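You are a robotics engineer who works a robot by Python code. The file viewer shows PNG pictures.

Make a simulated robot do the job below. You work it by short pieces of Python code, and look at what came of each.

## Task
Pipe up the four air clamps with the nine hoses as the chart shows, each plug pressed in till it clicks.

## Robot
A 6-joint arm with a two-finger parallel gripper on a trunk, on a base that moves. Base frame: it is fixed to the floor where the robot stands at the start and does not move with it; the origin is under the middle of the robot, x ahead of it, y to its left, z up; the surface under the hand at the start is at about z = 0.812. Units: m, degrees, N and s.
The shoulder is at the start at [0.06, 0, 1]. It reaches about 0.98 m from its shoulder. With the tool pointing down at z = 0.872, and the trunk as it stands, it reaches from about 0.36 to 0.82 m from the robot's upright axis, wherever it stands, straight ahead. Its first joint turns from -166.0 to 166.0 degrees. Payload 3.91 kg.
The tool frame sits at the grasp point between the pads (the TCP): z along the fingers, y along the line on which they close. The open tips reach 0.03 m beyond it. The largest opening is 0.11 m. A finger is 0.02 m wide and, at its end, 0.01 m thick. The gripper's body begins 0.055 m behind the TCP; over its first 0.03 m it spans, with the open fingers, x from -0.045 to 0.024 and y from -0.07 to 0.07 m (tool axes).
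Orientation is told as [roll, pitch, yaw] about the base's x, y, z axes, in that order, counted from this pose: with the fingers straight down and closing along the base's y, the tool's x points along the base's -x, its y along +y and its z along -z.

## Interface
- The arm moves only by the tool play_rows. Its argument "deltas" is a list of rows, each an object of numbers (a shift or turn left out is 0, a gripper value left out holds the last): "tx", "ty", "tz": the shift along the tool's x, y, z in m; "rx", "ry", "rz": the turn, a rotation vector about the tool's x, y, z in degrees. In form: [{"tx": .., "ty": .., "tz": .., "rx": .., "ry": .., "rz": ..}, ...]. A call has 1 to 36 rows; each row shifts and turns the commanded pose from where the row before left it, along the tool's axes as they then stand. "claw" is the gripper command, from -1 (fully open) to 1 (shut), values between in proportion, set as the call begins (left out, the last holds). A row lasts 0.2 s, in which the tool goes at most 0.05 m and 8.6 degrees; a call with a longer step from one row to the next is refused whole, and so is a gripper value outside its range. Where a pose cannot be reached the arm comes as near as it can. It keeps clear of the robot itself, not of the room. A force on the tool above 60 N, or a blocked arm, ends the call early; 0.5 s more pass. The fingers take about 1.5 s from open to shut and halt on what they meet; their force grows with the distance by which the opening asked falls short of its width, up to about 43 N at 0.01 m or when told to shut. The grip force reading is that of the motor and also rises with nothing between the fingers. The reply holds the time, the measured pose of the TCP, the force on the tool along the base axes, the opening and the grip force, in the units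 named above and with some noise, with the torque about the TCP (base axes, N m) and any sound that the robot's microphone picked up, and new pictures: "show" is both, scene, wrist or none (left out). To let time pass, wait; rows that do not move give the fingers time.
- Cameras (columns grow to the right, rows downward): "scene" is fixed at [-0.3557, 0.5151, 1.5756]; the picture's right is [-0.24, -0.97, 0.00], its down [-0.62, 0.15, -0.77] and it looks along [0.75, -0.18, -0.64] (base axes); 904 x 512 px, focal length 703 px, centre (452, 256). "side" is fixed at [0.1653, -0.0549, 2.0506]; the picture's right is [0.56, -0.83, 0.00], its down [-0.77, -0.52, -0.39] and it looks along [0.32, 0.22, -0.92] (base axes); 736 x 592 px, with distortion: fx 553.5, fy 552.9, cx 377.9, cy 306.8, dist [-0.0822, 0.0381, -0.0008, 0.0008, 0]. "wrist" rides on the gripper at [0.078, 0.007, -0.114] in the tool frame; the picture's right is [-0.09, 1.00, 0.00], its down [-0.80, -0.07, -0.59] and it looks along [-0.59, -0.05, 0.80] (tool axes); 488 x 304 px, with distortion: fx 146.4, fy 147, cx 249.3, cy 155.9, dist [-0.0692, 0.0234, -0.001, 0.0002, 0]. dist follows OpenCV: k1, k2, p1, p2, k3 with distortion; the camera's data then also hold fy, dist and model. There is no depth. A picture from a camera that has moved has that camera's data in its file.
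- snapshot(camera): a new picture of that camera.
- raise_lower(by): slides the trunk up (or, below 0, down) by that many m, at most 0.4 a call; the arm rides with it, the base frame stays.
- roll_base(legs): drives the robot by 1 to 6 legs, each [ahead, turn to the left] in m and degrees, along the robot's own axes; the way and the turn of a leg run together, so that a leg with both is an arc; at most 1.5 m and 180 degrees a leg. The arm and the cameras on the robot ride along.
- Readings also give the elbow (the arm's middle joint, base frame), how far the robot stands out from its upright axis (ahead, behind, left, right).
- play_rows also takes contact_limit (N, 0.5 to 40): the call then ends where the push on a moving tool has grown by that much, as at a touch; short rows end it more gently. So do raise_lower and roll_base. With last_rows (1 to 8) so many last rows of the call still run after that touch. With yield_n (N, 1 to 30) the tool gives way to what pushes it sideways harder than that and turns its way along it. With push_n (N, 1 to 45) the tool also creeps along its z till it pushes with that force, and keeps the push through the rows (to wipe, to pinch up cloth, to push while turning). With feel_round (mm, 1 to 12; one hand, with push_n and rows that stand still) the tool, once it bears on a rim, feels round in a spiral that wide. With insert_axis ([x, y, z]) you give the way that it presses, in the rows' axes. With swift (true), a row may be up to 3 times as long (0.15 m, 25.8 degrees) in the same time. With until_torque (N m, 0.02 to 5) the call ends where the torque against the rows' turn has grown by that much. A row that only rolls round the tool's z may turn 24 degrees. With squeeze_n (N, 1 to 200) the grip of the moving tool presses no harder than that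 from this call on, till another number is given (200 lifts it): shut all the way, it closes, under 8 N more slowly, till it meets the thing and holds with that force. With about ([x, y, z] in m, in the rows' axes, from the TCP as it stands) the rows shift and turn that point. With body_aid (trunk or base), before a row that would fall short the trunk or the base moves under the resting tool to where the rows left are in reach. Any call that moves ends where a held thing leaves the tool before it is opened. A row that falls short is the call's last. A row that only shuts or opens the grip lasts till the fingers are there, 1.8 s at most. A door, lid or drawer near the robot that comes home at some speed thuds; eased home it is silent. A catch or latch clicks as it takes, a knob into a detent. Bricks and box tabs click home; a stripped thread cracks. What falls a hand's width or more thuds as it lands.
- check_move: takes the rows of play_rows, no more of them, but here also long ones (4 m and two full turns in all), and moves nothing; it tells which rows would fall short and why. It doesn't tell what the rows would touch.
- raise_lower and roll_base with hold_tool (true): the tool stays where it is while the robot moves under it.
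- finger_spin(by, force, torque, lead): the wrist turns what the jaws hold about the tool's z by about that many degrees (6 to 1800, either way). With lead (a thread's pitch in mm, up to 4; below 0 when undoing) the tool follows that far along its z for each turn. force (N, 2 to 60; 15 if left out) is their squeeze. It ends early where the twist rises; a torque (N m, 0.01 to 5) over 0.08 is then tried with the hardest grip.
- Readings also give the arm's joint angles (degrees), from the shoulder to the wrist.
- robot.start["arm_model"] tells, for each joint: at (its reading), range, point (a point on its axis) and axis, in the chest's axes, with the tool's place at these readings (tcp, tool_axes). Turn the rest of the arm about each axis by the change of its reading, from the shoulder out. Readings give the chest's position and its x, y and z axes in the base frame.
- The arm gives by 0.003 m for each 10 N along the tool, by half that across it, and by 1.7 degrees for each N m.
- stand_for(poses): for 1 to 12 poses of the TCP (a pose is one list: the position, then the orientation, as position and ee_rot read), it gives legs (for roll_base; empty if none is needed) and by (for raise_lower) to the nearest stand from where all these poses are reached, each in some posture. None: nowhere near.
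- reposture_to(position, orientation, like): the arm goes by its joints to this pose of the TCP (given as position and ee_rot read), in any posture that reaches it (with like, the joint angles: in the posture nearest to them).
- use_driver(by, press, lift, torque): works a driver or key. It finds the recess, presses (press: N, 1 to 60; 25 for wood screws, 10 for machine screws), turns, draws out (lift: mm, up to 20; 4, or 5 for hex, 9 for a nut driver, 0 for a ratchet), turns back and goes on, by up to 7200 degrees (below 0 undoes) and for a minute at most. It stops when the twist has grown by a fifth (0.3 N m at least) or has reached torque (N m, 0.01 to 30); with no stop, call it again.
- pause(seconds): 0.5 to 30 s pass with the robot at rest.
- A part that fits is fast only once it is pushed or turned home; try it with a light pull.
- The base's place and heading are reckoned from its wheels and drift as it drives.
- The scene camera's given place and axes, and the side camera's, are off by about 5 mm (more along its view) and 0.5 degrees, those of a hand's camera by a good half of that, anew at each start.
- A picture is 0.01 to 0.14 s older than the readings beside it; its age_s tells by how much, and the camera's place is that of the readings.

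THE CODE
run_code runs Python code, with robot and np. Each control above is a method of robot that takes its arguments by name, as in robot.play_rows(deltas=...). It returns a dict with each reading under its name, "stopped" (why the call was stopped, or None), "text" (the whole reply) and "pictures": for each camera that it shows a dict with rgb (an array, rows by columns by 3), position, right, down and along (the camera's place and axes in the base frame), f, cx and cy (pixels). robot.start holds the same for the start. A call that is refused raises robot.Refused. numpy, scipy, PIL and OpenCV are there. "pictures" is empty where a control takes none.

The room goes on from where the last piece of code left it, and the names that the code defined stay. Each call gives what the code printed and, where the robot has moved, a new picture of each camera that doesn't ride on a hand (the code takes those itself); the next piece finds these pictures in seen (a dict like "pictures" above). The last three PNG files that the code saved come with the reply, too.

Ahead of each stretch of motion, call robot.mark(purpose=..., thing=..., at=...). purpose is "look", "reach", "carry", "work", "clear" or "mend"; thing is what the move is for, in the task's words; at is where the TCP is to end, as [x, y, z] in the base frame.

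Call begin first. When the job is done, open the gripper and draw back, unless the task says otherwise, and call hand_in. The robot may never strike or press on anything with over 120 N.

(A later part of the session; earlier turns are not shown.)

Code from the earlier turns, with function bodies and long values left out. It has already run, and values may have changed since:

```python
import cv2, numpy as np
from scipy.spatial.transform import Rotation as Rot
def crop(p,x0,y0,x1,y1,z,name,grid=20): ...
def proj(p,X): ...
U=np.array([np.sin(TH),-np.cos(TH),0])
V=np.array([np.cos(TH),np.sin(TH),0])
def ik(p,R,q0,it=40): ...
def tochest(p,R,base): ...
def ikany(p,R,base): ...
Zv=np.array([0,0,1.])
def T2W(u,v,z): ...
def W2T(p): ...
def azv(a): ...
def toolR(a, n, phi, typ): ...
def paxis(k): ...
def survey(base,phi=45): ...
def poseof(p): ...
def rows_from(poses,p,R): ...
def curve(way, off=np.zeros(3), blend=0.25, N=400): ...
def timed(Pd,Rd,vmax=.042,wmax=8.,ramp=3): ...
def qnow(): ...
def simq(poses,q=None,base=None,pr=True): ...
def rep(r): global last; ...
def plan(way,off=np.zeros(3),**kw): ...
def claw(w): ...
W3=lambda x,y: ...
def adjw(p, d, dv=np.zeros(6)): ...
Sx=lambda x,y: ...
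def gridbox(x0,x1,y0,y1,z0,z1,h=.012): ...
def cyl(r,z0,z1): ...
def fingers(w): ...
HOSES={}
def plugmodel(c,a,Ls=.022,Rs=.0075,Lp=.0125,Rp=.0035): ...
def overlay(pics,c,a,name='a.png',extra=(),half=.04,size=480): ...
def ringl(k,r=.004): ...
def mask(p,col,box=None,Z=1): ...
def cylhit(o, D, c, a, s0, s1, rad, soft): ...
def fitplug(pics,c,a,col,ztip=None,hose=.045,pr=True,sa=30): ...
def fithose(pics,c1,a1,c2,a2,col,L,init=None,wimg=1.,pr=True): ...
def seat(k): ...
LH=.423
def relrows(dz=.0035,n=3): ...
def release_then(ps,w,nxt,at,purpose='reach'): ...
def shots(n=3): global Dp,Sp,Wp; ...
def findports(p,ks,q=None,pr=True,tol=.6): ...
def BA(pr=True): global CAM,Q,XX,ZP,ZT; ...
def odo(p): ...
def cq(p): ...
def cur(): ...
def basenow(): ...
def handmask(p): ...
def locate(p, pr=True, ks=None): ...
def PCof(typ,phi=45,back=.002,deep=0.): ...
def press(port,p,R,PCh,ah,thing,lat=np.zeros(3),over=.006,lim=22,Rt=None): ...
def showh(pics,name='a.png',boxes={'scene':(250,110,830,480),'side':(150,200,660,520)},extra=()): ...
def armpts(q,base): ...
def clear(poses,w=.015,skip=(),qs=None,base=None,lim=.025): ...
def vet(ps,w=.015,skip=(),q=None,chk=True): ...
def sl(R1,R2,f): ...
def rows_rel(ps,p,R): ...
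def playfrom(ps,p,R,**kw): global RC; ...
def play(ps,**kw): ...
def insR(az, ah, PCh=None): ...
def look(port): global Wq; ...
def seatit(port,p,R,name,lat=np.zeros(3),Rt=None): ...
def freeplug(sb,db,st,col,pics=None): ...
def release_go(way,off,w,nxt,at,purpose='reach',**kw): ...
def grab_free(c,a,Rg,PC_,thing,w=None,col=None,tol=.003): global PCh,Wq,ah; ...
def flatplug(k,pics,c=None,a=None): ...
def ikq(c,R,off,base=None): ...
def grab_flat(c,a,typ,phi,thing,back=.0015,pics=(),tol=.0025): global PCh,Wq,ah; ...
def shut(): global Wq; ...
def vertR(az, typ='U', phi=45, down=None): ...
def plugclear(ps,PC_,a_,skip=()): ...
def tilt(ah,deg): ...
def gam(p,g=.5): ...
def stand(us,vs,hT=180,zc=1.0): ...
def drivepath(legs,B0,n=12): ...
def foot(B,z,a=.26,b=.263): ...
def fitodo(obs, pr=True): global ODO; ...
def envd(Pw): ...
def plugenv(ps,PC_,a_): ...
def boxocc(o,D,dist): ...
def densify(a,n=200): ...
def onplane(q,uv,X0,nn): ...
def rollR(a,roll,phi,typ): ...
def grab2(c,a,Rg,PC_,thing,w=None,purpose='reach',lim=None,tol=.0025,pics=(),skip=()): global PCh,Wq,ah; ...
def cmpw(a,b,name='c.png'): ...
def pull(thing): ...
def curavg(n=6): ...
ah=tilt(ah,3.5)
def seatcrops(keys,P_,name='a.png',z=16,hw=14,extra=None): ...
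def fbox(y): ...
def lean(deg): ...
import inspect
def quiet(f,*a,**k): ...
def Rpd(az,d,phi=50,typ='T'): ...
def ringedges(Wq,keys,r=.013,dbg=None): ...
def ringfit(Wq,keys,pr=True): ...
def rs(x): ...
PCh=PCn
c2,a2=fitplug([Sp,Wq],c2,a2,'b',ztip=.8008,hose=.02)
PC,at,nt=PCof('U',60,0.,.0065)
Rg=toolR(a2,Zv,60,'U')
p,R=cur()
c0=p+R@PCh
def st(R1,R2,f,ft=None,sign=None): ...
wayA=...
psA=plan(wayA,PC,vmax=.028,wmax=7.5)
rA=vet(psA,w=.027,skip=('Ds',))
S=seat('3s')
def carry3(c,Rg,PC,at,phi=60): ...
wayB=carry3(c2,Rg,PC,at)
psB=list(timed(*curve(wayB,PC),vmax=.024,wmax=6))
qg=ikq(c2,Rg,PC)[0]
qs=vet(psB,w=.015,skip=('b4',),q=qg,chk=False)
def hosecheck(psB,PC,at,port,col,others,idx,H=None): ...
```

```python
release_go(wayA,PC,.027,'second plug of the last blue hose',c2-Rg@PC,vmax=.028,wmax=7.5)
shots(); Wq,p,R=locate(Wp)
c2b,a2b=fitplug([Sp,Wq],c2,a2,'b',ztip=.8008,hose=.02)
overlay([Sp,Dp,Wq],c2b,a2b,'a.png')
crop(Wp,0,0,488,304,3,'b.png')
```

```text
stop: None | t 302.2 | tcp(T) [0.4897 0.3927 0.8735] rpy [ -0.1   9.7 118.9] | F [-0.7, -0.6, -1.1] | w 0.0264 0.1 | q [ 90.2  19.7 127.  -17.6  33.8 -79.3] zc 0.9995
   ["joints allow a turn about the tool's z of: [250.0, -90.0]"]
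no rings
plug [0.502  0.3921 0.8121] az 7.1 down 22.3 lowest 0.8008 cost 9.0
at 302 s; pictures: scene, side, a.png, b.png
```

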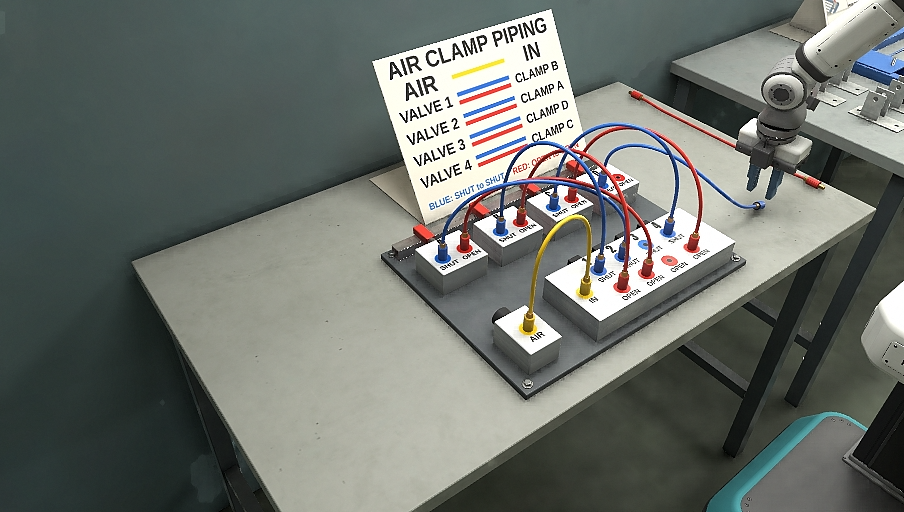

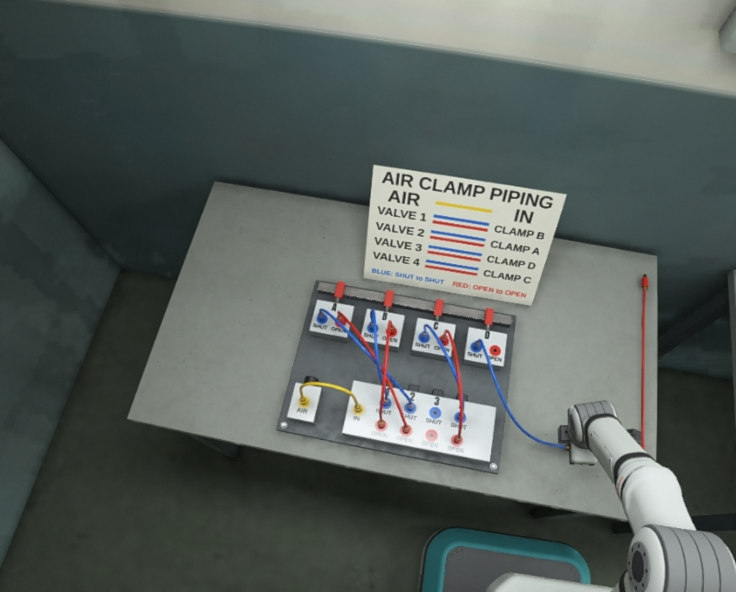

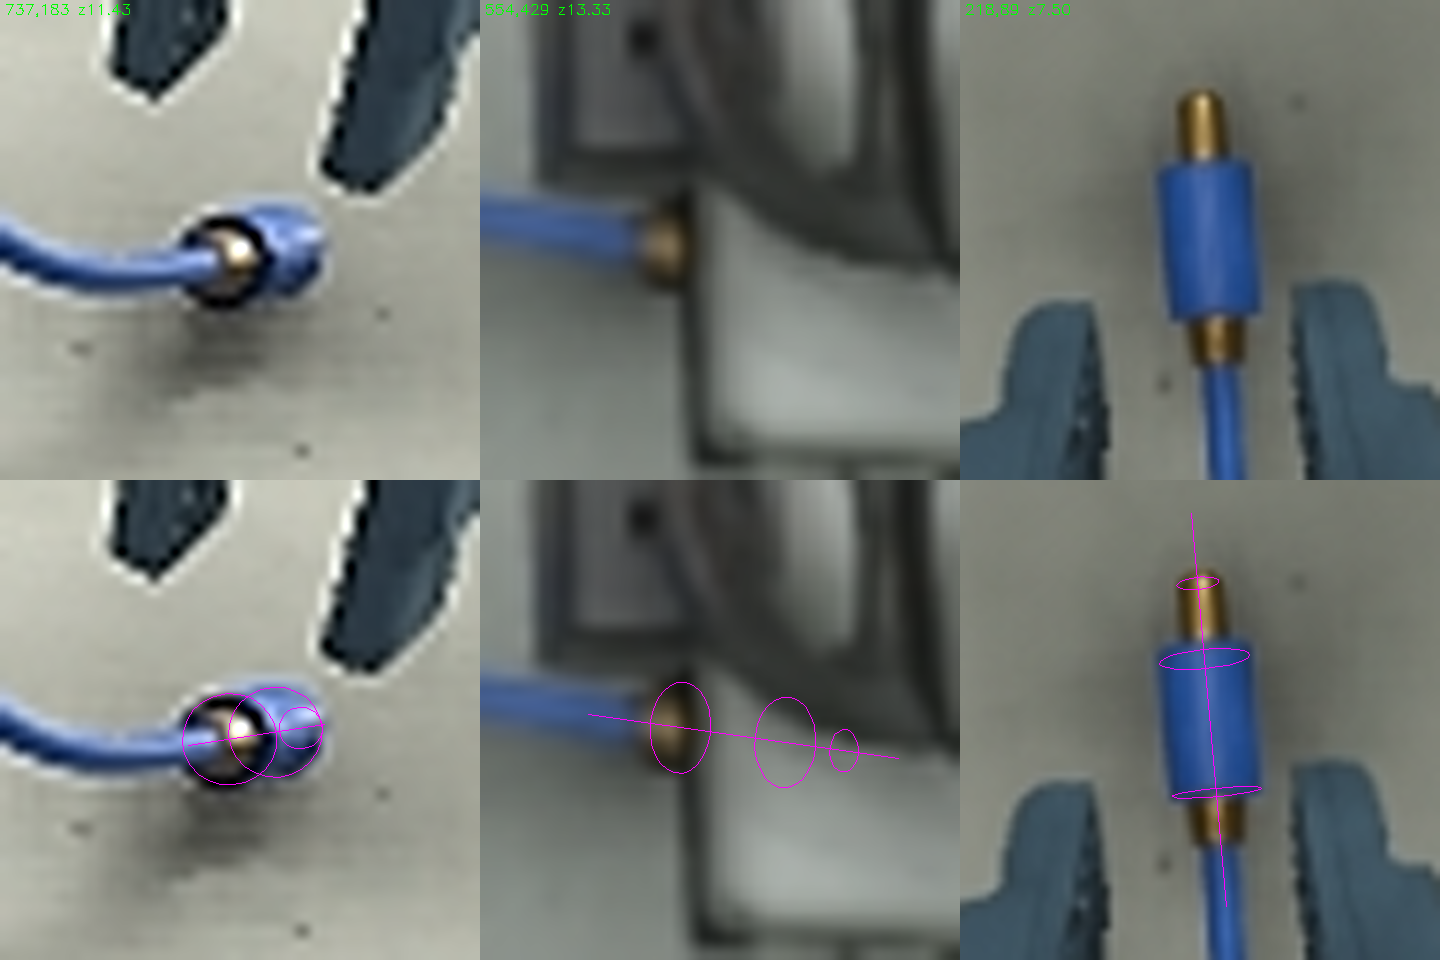

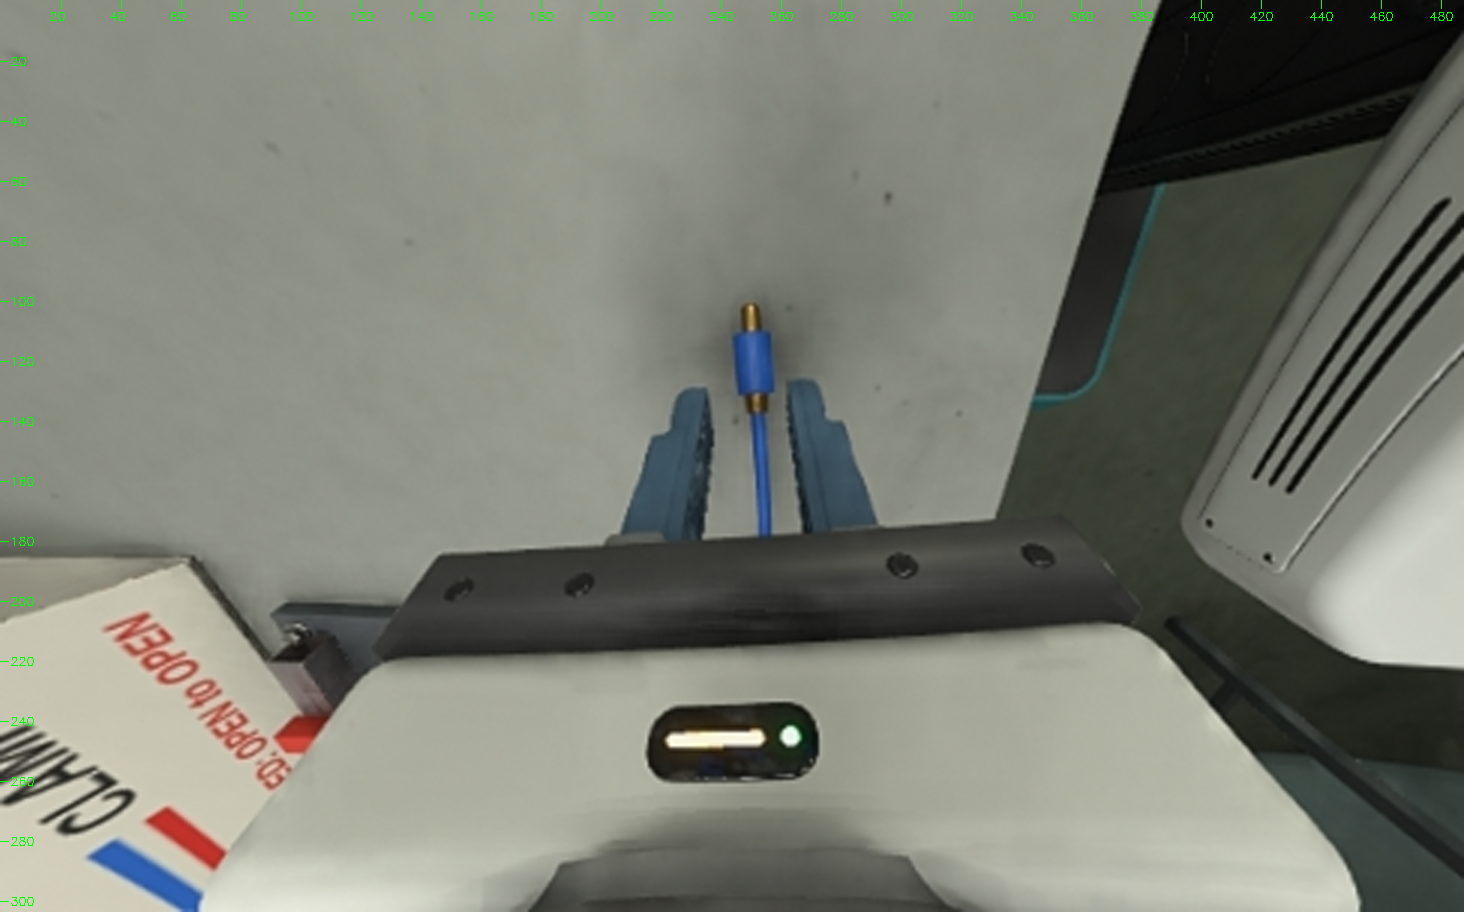

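```python
c2m=.3*c2+.7*c2b; a2m=.4*a2+.6*a2b; a2m/=np.linalg.norm(a2m)
Rg=toolR(a2m,Zv,60,'U')
COL='b'
grab2(c2m,a2m,Rg,PC,'second plug of the last blue hose',skip=('b4',))
print(PCh,ah)
```

```text
clear {'fing': (0.0036, 'table', 4)} hoses {}
stop: None | t 303.6 | tcp(T) [0.4948 0.3924 0.8333] rpy [ -0.2   8.5 119.4] | F [1.0, 0.1, -0.1] | w 0.0264 0.0 | q [ 91.5  24.6 128.  -18.6  27.7 -79.2] zc 0.9995
   ["joints allow a turn about the tool's z of: [250.0, -90.0]"]
no rings
plug off: along -0.7 out 2.2 side 0.9
stop: None | t 304.3 | tcp(T) [0.4946 0.3921 0.833 ] rpy [ -0.2   8.5 119.4] | F [-0.2, 0.8, 0.2] | w 0.0145 42.8 | q [ 91.5  24.5 128.1 -18.6  27.6 -79.2] zc 0.9994
   ['mean force: [-0.1, 0.11, 0.0]', "joints allow a turn about the tool's z of: [250.0, -90.0]"]
no rings
[0.0038 0.     0.0222] [ 0.8657 -0.      0.5006]
at 304 s; pictures: scene, side, a.png, b.png
```

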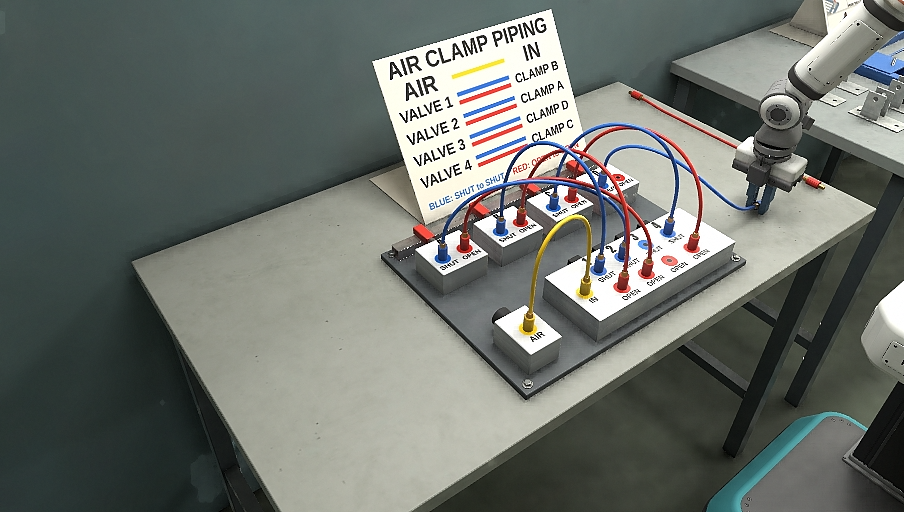

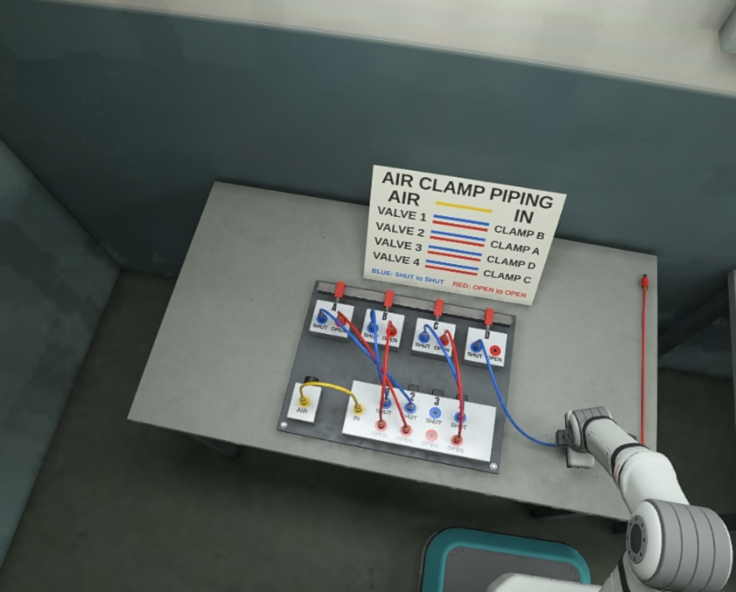

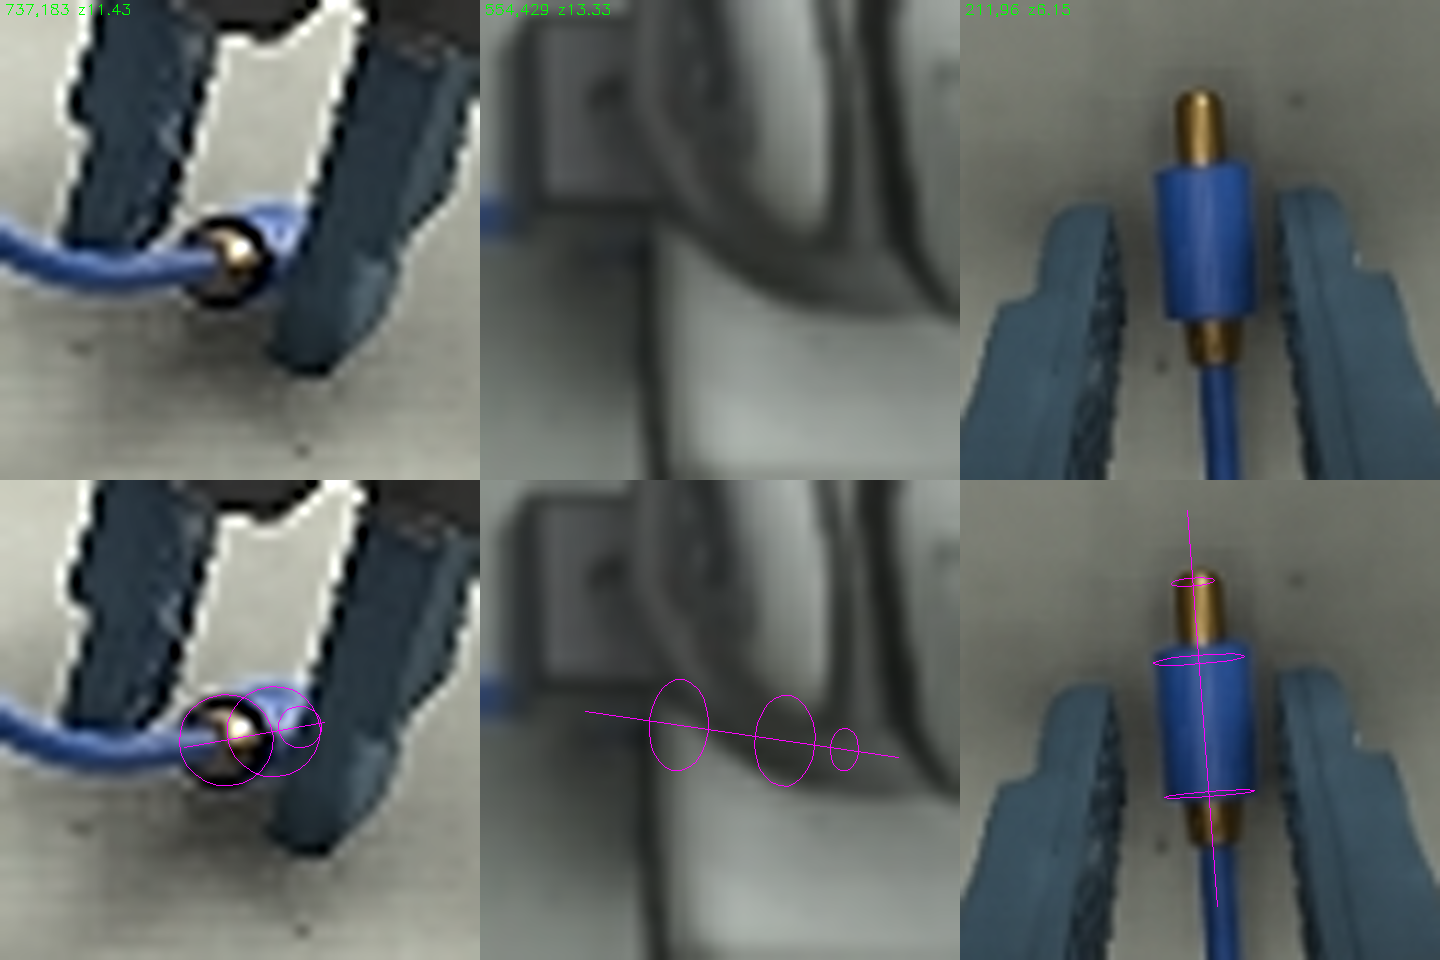

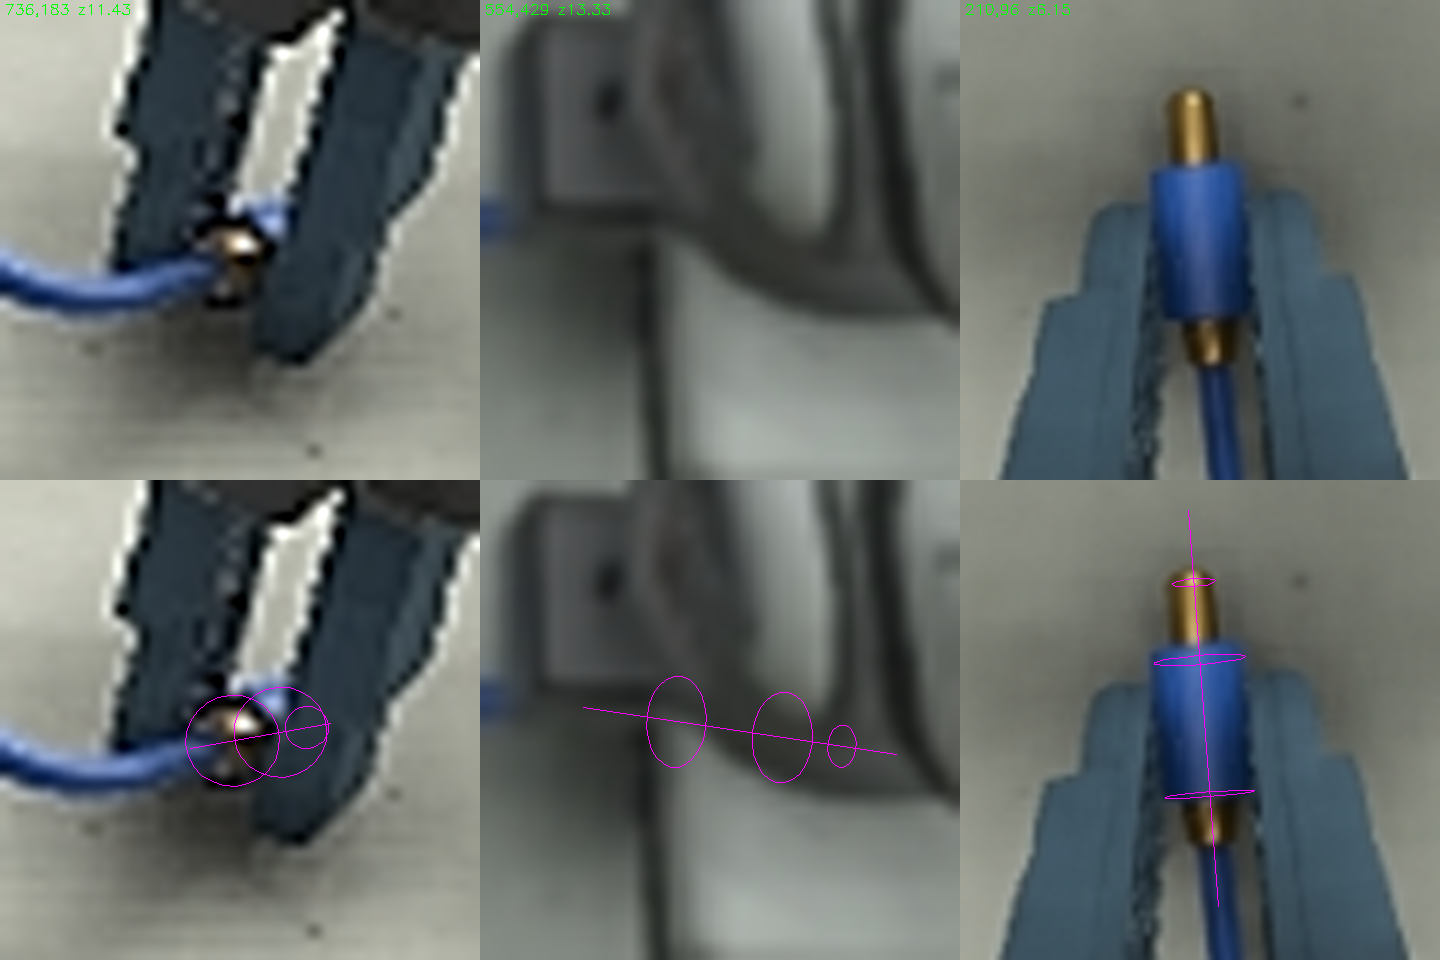

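```python
W0=Wp
def retime(way,off,vmax=.026,wmax=6,qmax=12,ramp=3,nmax=36,q0=None,start=None):
    p,R=cur() if start is None else start
    full=[(p+R@off,R)]+list(way)
    Pd,Rd=curve(full,off)[:2]
    dense=list(timed(Pd,Rd,vmax=.004,wmax=1.,ramp=1))
    dense=[(p,R)]+dense
    qs,_=quiet(simq,dense,q=q0)
    ds=[0]
    for i in range(1,len(dense)):
        dp=np.linalg.norm(dense[i][0]-dense[i-1][0]); dr_=np.degrees(np.linalg.norm(Rot.from_matrix(dense[i-1][1].T@dense[i][1]).as_rotvec()))
        dq=np.abs(np.array(qs[i])-np.array(qs[i-1])).max()
        ds.append(((dp/vmax)**4+(dr_/wmax)**4+(dq/qmax)**4)**.25)
    s=np.cumsum(ds); tot=s[-1]
    n=min(nmax,int(np.ceil(tot+ramp-1)))
    v=np.minimum(1,np.minimum((np.arange(n)+1)/ramp,(n-np.arange(n))/ramp)); t=np.cumsum(v)/v.sum()*tot
    out=[]
    for x in t:
        i=min(max(np.searchsorted(s,x),1),len(s)-1); f=np.clip((x-s[i-1])/max(s[i]-s[i-1],1e-9),0,1)
        out.append((dense[i-1][0]*(1-f)+dense[i][0]*f, sl(dense[i-1][1],dense[i][1],f)))
    print('rows',n,'speed factor',round(tot/v.sum(),2))
    return out
p,R=cur(); c0=p+R@PCh
S=seat('3s')
wayB=carry3(c0,R,PCh,ah)[1:]
wayB[-2]=(T2W(.185,.372,.904),wayB[-2][1])
ps=retime(wayB,PCh,vmax=.027,wmax=6.5,qmax=13)
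qs=vet(ps,w=.015,skip=('b4',))
plugclear(ps,PCh,ah,skip=('b4',)); plugenv(ps,PCh,ah)
for (pp,RR),q in zip(ps,qs):
    c=pp+RR@PCh; print(np.round(W2T(c),3),np.round(q))
```

```text
rows 33 speed factor 0.97
n 33 q end [  39.   26.  134. -110.   51.  158.] min [  30.   -7.  127. -110.   29.  -79.] max [ 91.  26. 139.   1.  52. 158.] step [ 4.  5.  2. 10.  4. 12.] margin 8 err 0.0
clear {'fing': (0.0093, 'table', 0)} hoses {('r1', 'body'): (0.013, 32), ('r3', 'body'): (0.008, 32)}
every row is in reach
  plug to room 0.017 valve row 30 | chart []
[0.5   0.392 0.82 ] [ 91.  23. 128. -18.  29. -79.]
[0.497 0.39  0.836] [ 91.  21. 128. -16.  32. -78.]
[0.493 0.387 0.861] [ 91.  18. 127. -14.  36. -76.]
[0.486 0.383 0.883] [ 90.  15. 127. -12.  40. -73.]
[0.476 0.376 0.896] [ 89.  13. 127. -10.  42. -68.]
[0.465 0.369 0.907] [ 88.  11. 127.  -8.  43. -63.]
[0.454 0.361 0.918] [ 87.   9. 127.  -6.  45. -57.]
[0.444 0.354 0.93 ] [ 86.   7. 128.  -4.  46. -52.]
[0.433 0.347 0.941] [ 85.   5. 128.  -2.  48. -46.]
[0.422 0.34  0.952] [ 84.   3. 128.  -1.  49. -40.]
[0.41  0.334 0.961] [ 82.   1. 129.   0.  49. -34.]
[0.395 0.33  0.967] [ 80.  -0. 130.   1.  48. -26.]
[0.379 0.326 0.972] [ 77.  -2. 131.   0.  47. -18.]
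[0.364 0.322 0.978] [ 75.  -3. 131.  -0.  45.  -9.]
[0.349 0.318 0.983] [ 72.  -5. 132.  -2.  44.  -0.]
[0.334 0.314 0.988] [ 68.  -6. 132.  -3.  43.   9.]
[0.32  0.31  0.993] [ 65.  -7. 132.  -6.  43.  19.]
[0.306 0.307 0.997] [ 62.  -7. 132.  -9.  42.  29.]
[0.29  0.305 0.998] [ 58.  -7. 133. -14.  40.  40.]
[0.275 0.304 0.996] [ 53.  -7. 134. -21.  38.  52.]
[0.261 0.303 0.994] [ 49.  -6. 134. -29.  37.  64.]
[0.247 0.302 0.992] [ 45.  -5. 134. -36.  37.  76.]
[0.233 0.301 0.989] [ 42.  -3. 134. -44.  39.  87.]
[0.218 0.301 0.987] [ 38.  -1. 134. -51.  40.  99.]
[0.205 0.302 0.98 ] [ 34.   2. 134. -59.  42. 110.]
[0.199 0.307 0.968] [ 32.   5. 136. -68.  43. 121.]
[0.194 0.313 0.954] [ 31.   8. 137. -78.  45. 132.]
[0.189 0.319 0.939] [ 30.  12. 138. -87.  48. 142.]
[0.185 0.332 0.924] [ 30.  17. 139. -96.  52. 151.]
[0.185 0.355 0.912] [  33.   20.  138. -102.   52.  155.]
[0.185 0.379 0.902] [  36.   23.  136. -107.   52.  157.]
[0.186 0.395 0.895] [  38.   25.  135. -109.   51.  158.]
[0.186 0.403 0.892] [  39.   26.  134. -110.   51.  158.]
at 304 s; pictures: scene, side
```

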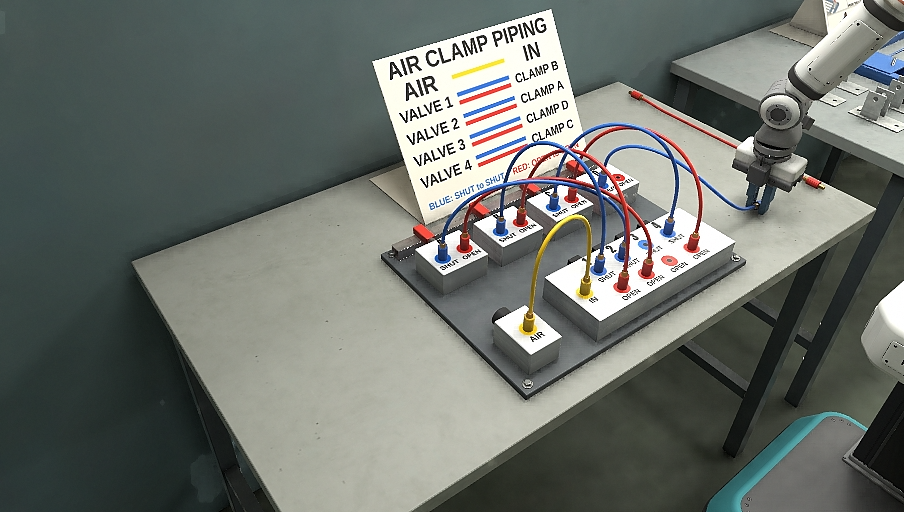

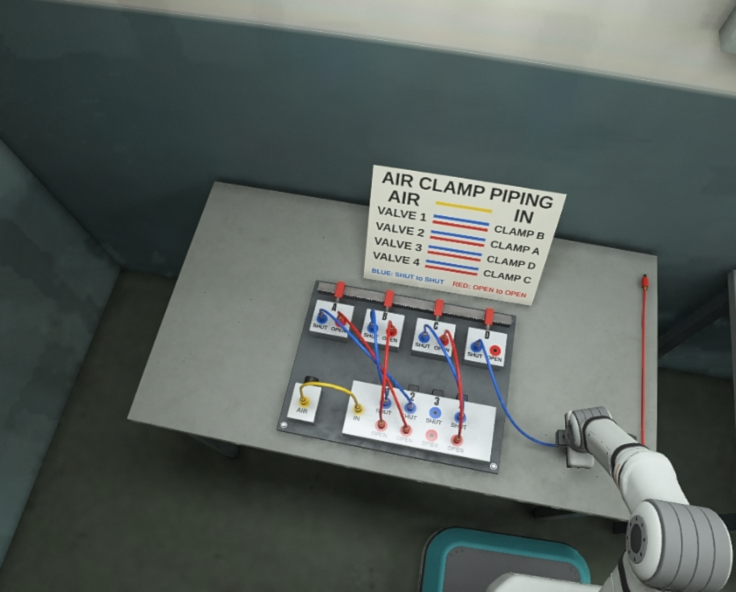

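```python
robot.mark(purpose='carry',thing='blue hose to valve 3 SHUT',at=[float(x) for x in ps[-1][0]])
play(ps)
p,R=look('3s')
cmpw(W0,Wp)
```

```text
stop: None | t 311.4 | tcp(T) [0.1837 0.3841 0.908 ] rpy [  0.4 -60.2  18.8] | F [-0.6, -0.2, 0.3] | w 0.0144 42.9 | q [  39.4   25.6  134.  -110.9   50.6  158.2] zc 0.9995
   ["joints allow a turn about the tool's z of: [10.0, -330.0]"]
rings ['3s', '3o'] d(T) mm [-1.1  1.  -0.1] deg [ 0.    0.02 -0.06] res 0.36
plug-seat [-0.0023 -0.0008  0.0254] axis [-0.0032  0.0044 -1.    ]
at 311 s; pictures: scene, side, a.png, b.png, c.png
```

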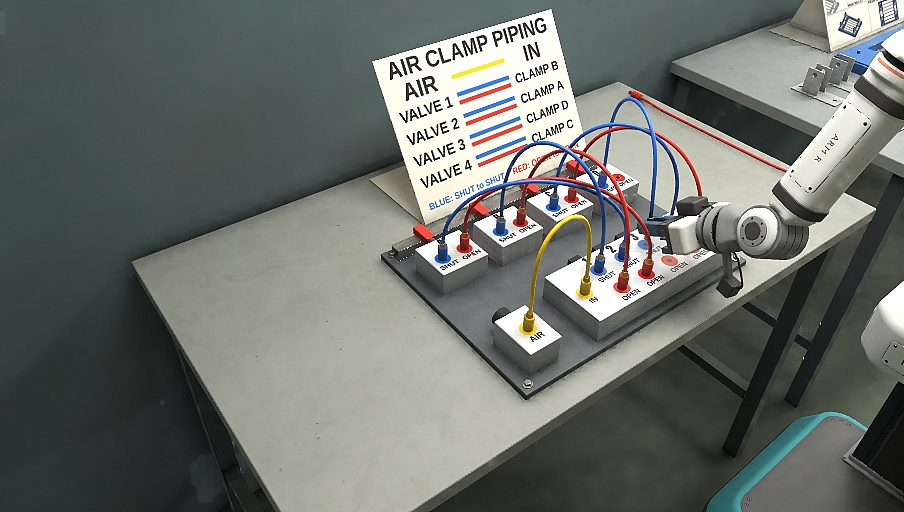

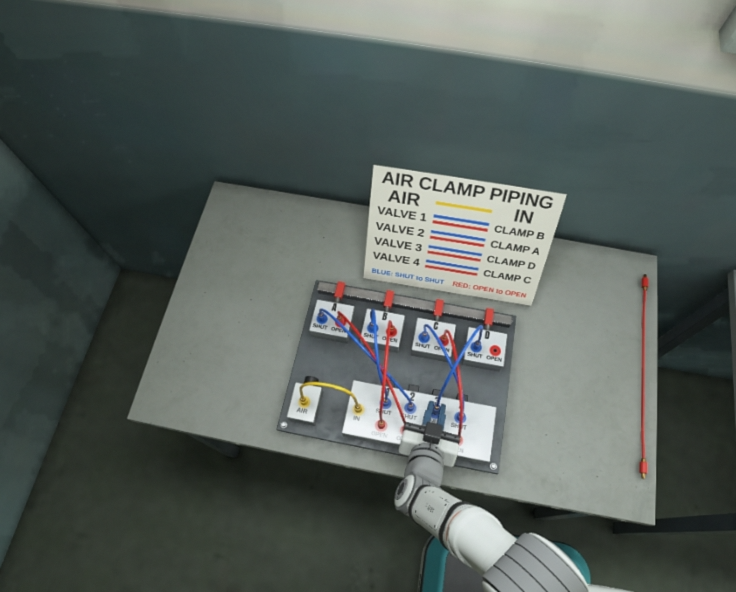

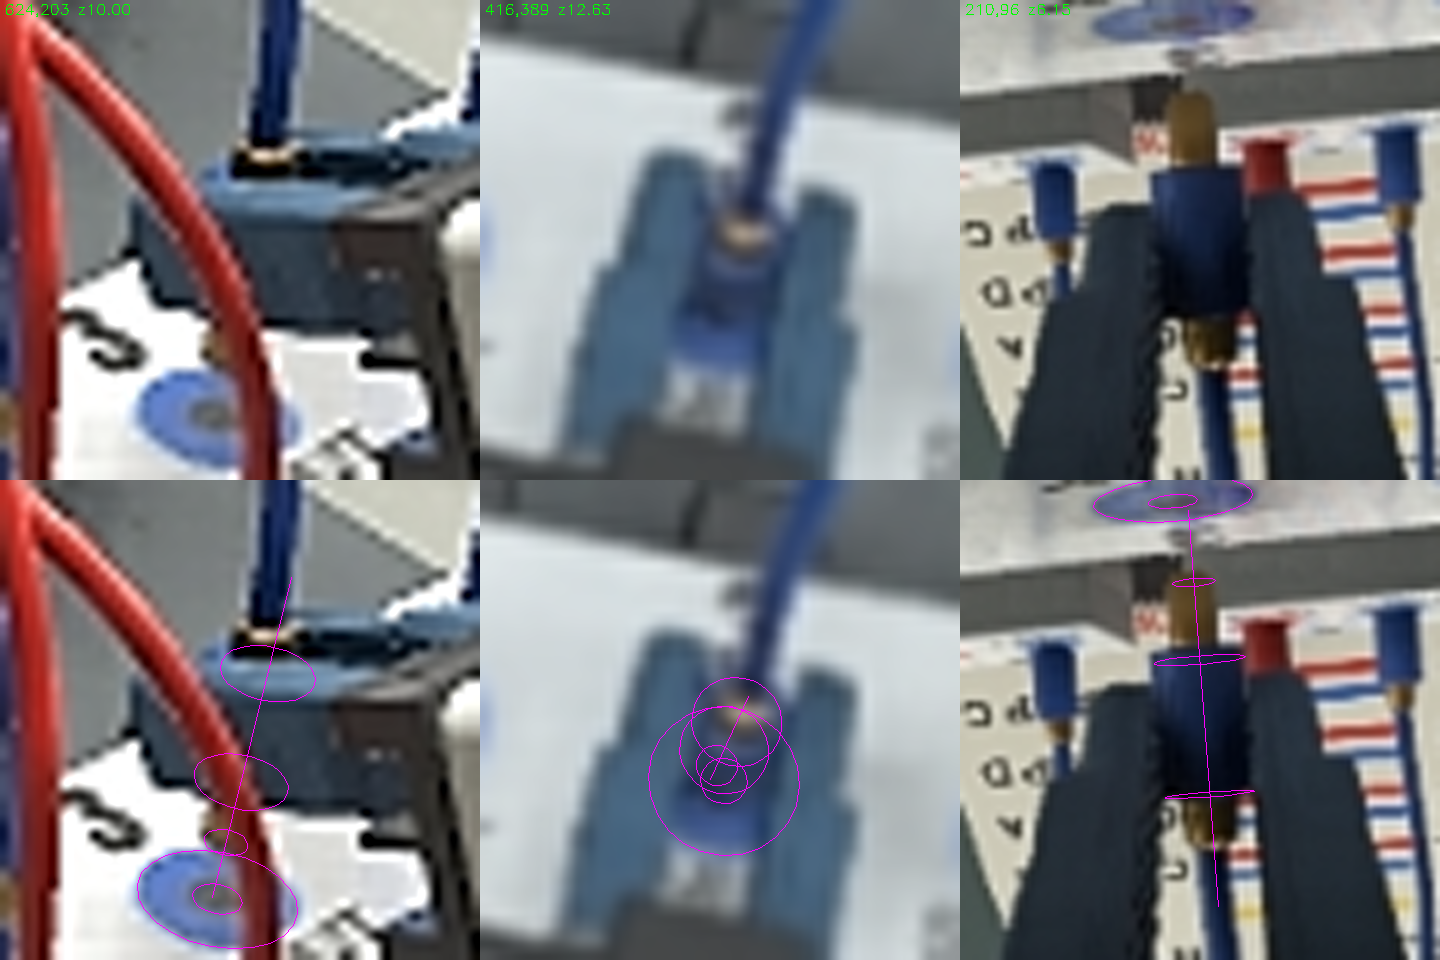

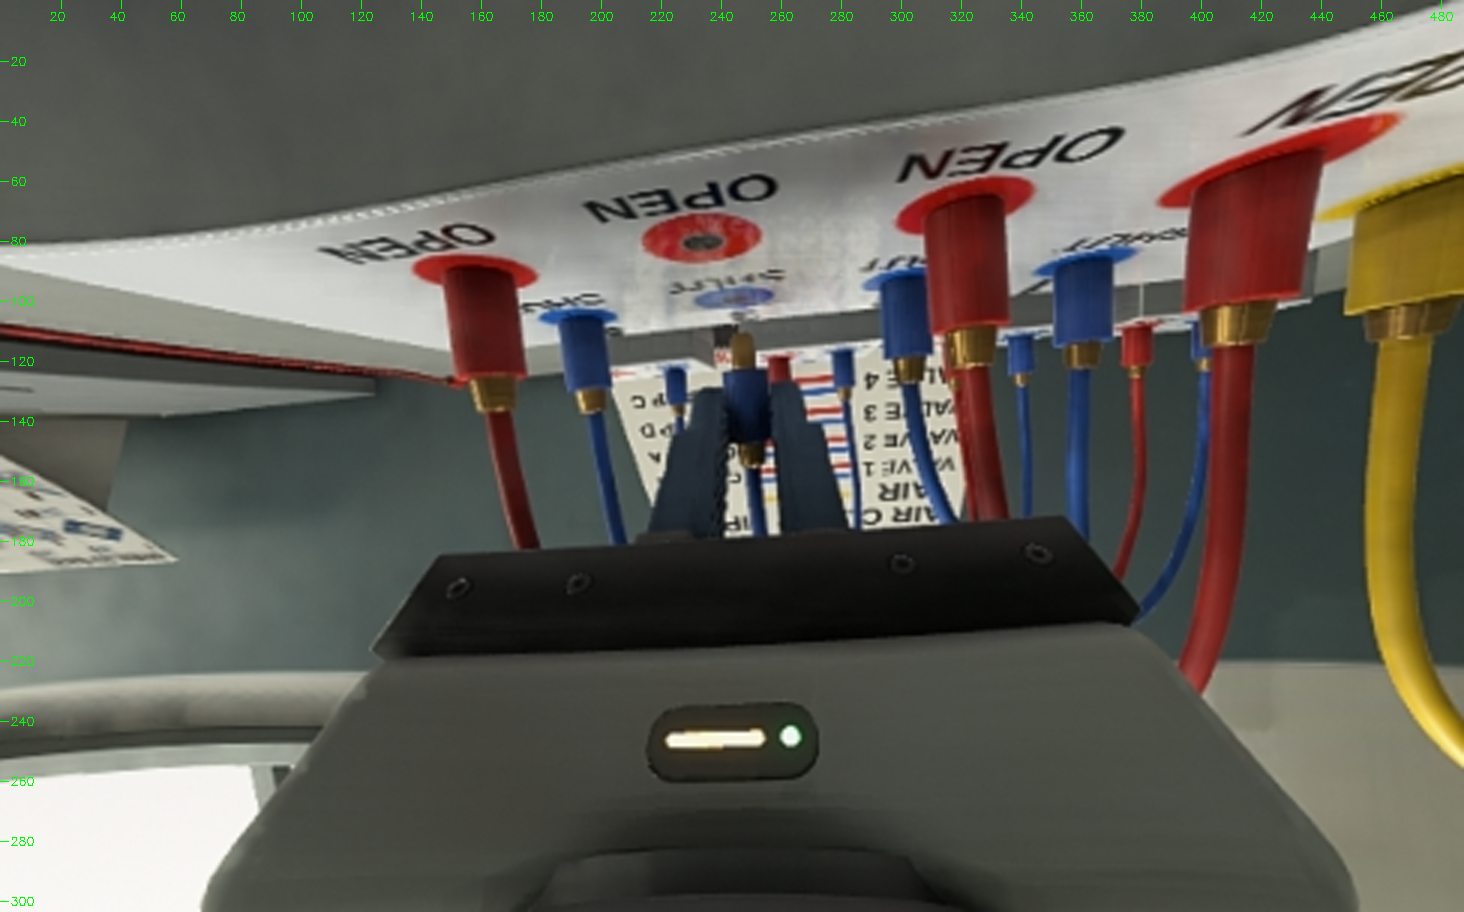

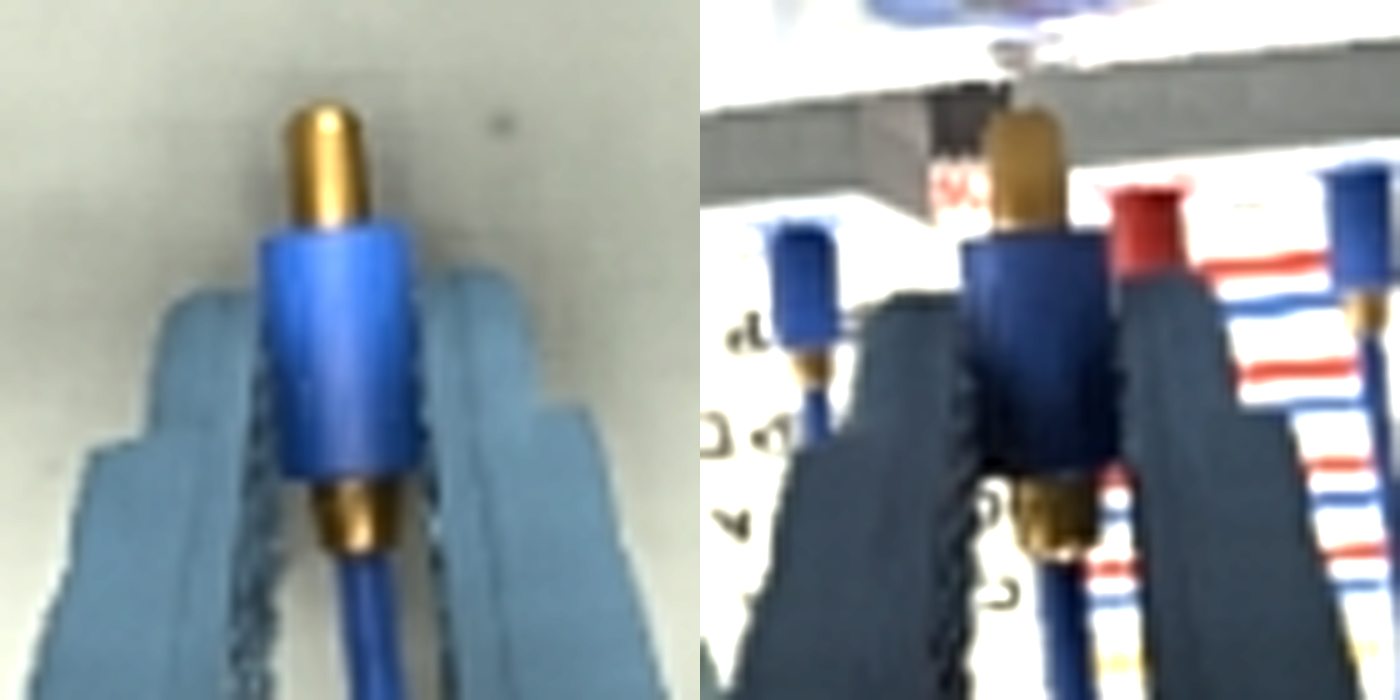

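```python
seatit('3s',p,R,'blue hose to valve 3 SHUT')
```

```text
stop: None | t 313.1 | tcp(T) [0.1855 0.3846 0.8853] rpy [  1.3 -61.3  18.1] | F [-1.3, 0.2, 19.8] | w 0.0144 42.9 | q [  39.3   29.8  134.4 -114.8   53.4  164.3] zc 1.0009
   ["joints allow a turn about the tool's z of: [0.0, -330.0]", 'heard: snap']
still to go mm 3.0 torque [0.14, -0.36, 0.03]
stop: None | t 314.0 | tcp(T) [0.1843 0.3846 0.8854] rpy [  0.8 -59.5  18.7] | F [-3.3, 4.3, -10.3] | w 0.0144 42.7 | q [  39.8   28.5  134.4 -113.9   51.1  162.4] zc 0.9994
   ['mean force: [-3.49, 4.11, -10.32]', "joints allow a turn about the tool's z of: [10.0, -330.0]"]
rings ['3o'] d(T) mm [0.2 0.  0.2] deg [-0.  0.  0.] res 0.0
SNAP [-0.0005 -0.0014  0.0029]
at 314 s; pictures: scene, side, a.png
```

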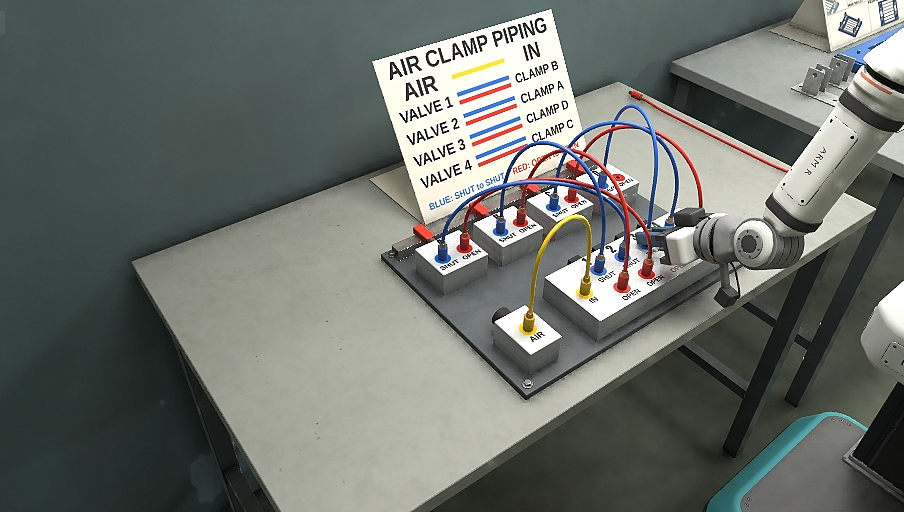

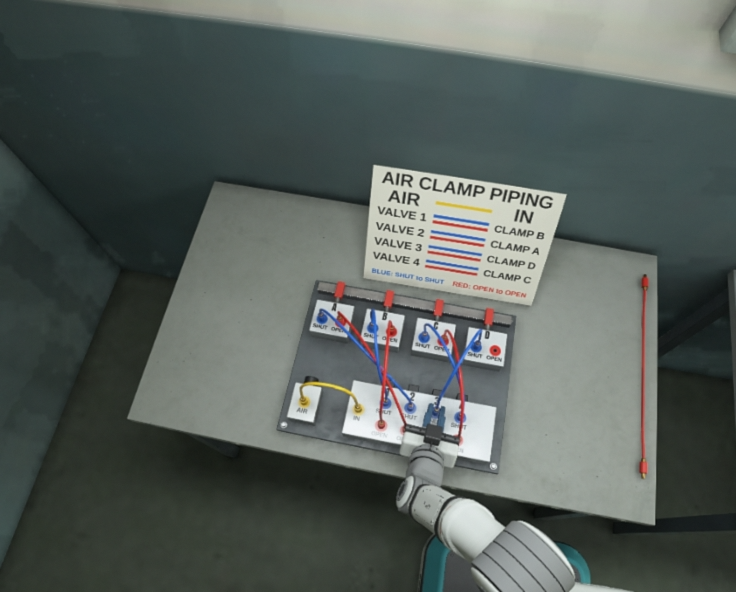

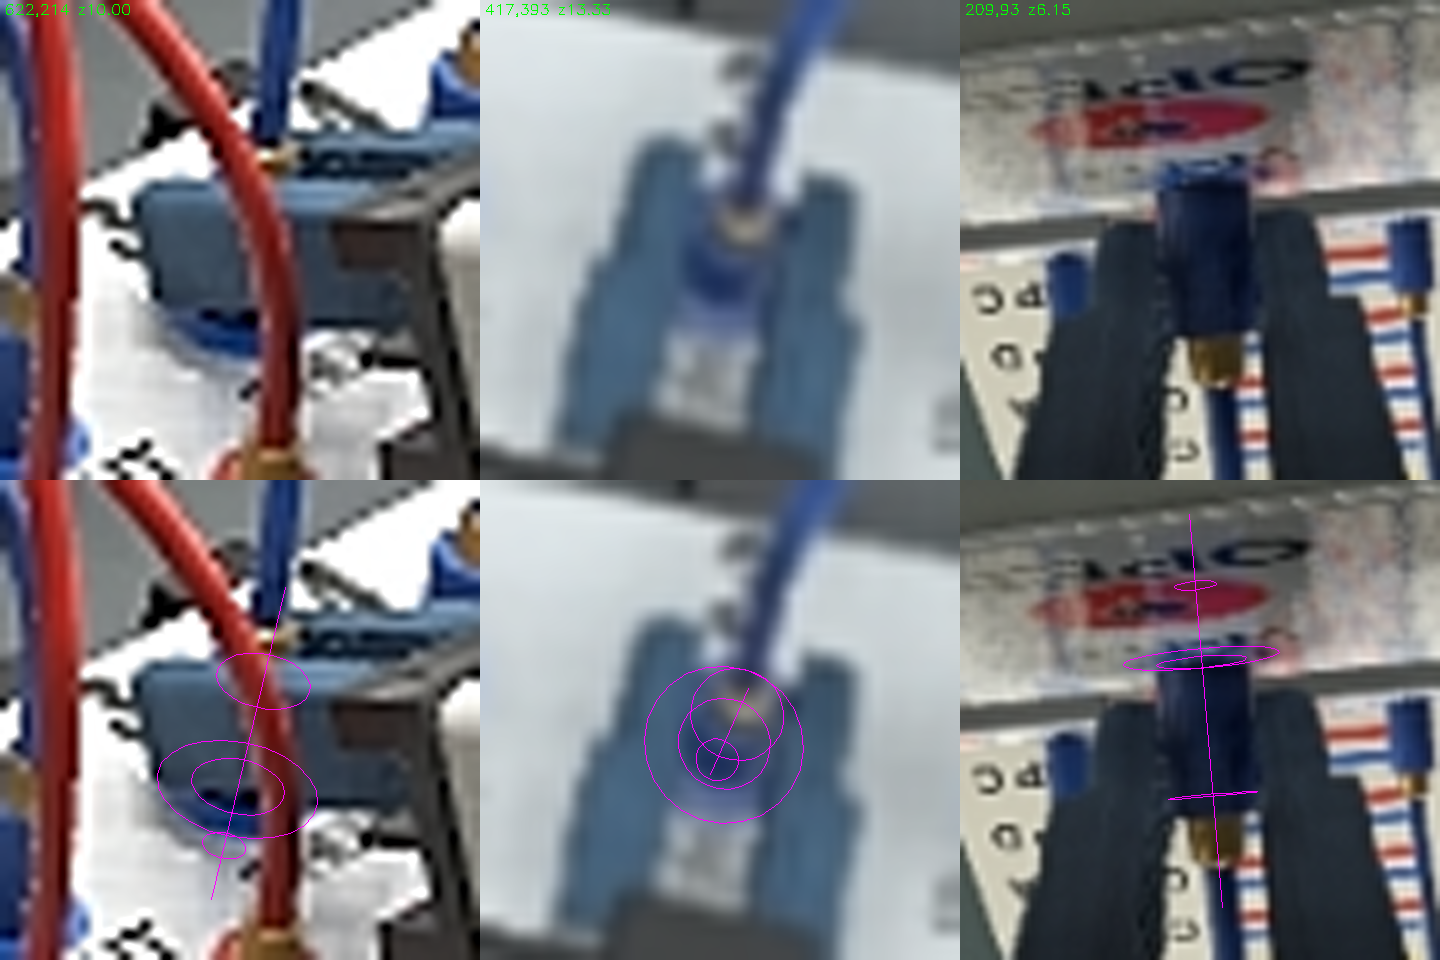

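```python
shots(); Wq,p,R=locate(Wp)
crop(Wp,150,85,350,175,7,'a.png',10)
from PIL import Image, ImageDraw
im=Image.fromarray(Wp['rgb']).crop((150,85,350,175)).resize((1400,630),Image.BICUBIC); dr_=ImageDraw.Draw(im)
for k in ('4s','3s','2s','4o','2o'):
    for h in (-.0115,.0135):
        th=np.linspace(0,2*np.pi,40); P_=seat(k)+h*Zv+.0075*(np.cos(th)[:,None]*U+np.sin(th)[:,None]*V)
        uv=(proj(Wq,P_)-[150,85]+.5)*7; dr_.line([tuple(x) for x in uv],fill=(0,255,0))
im.save('b.png')
```

```text
rings ['3o'] d(T) mm [0.2 0.  0.2] deg [-0.  0.  0.] res 0.0
at 314 s; pictures: a.png, b.png
```

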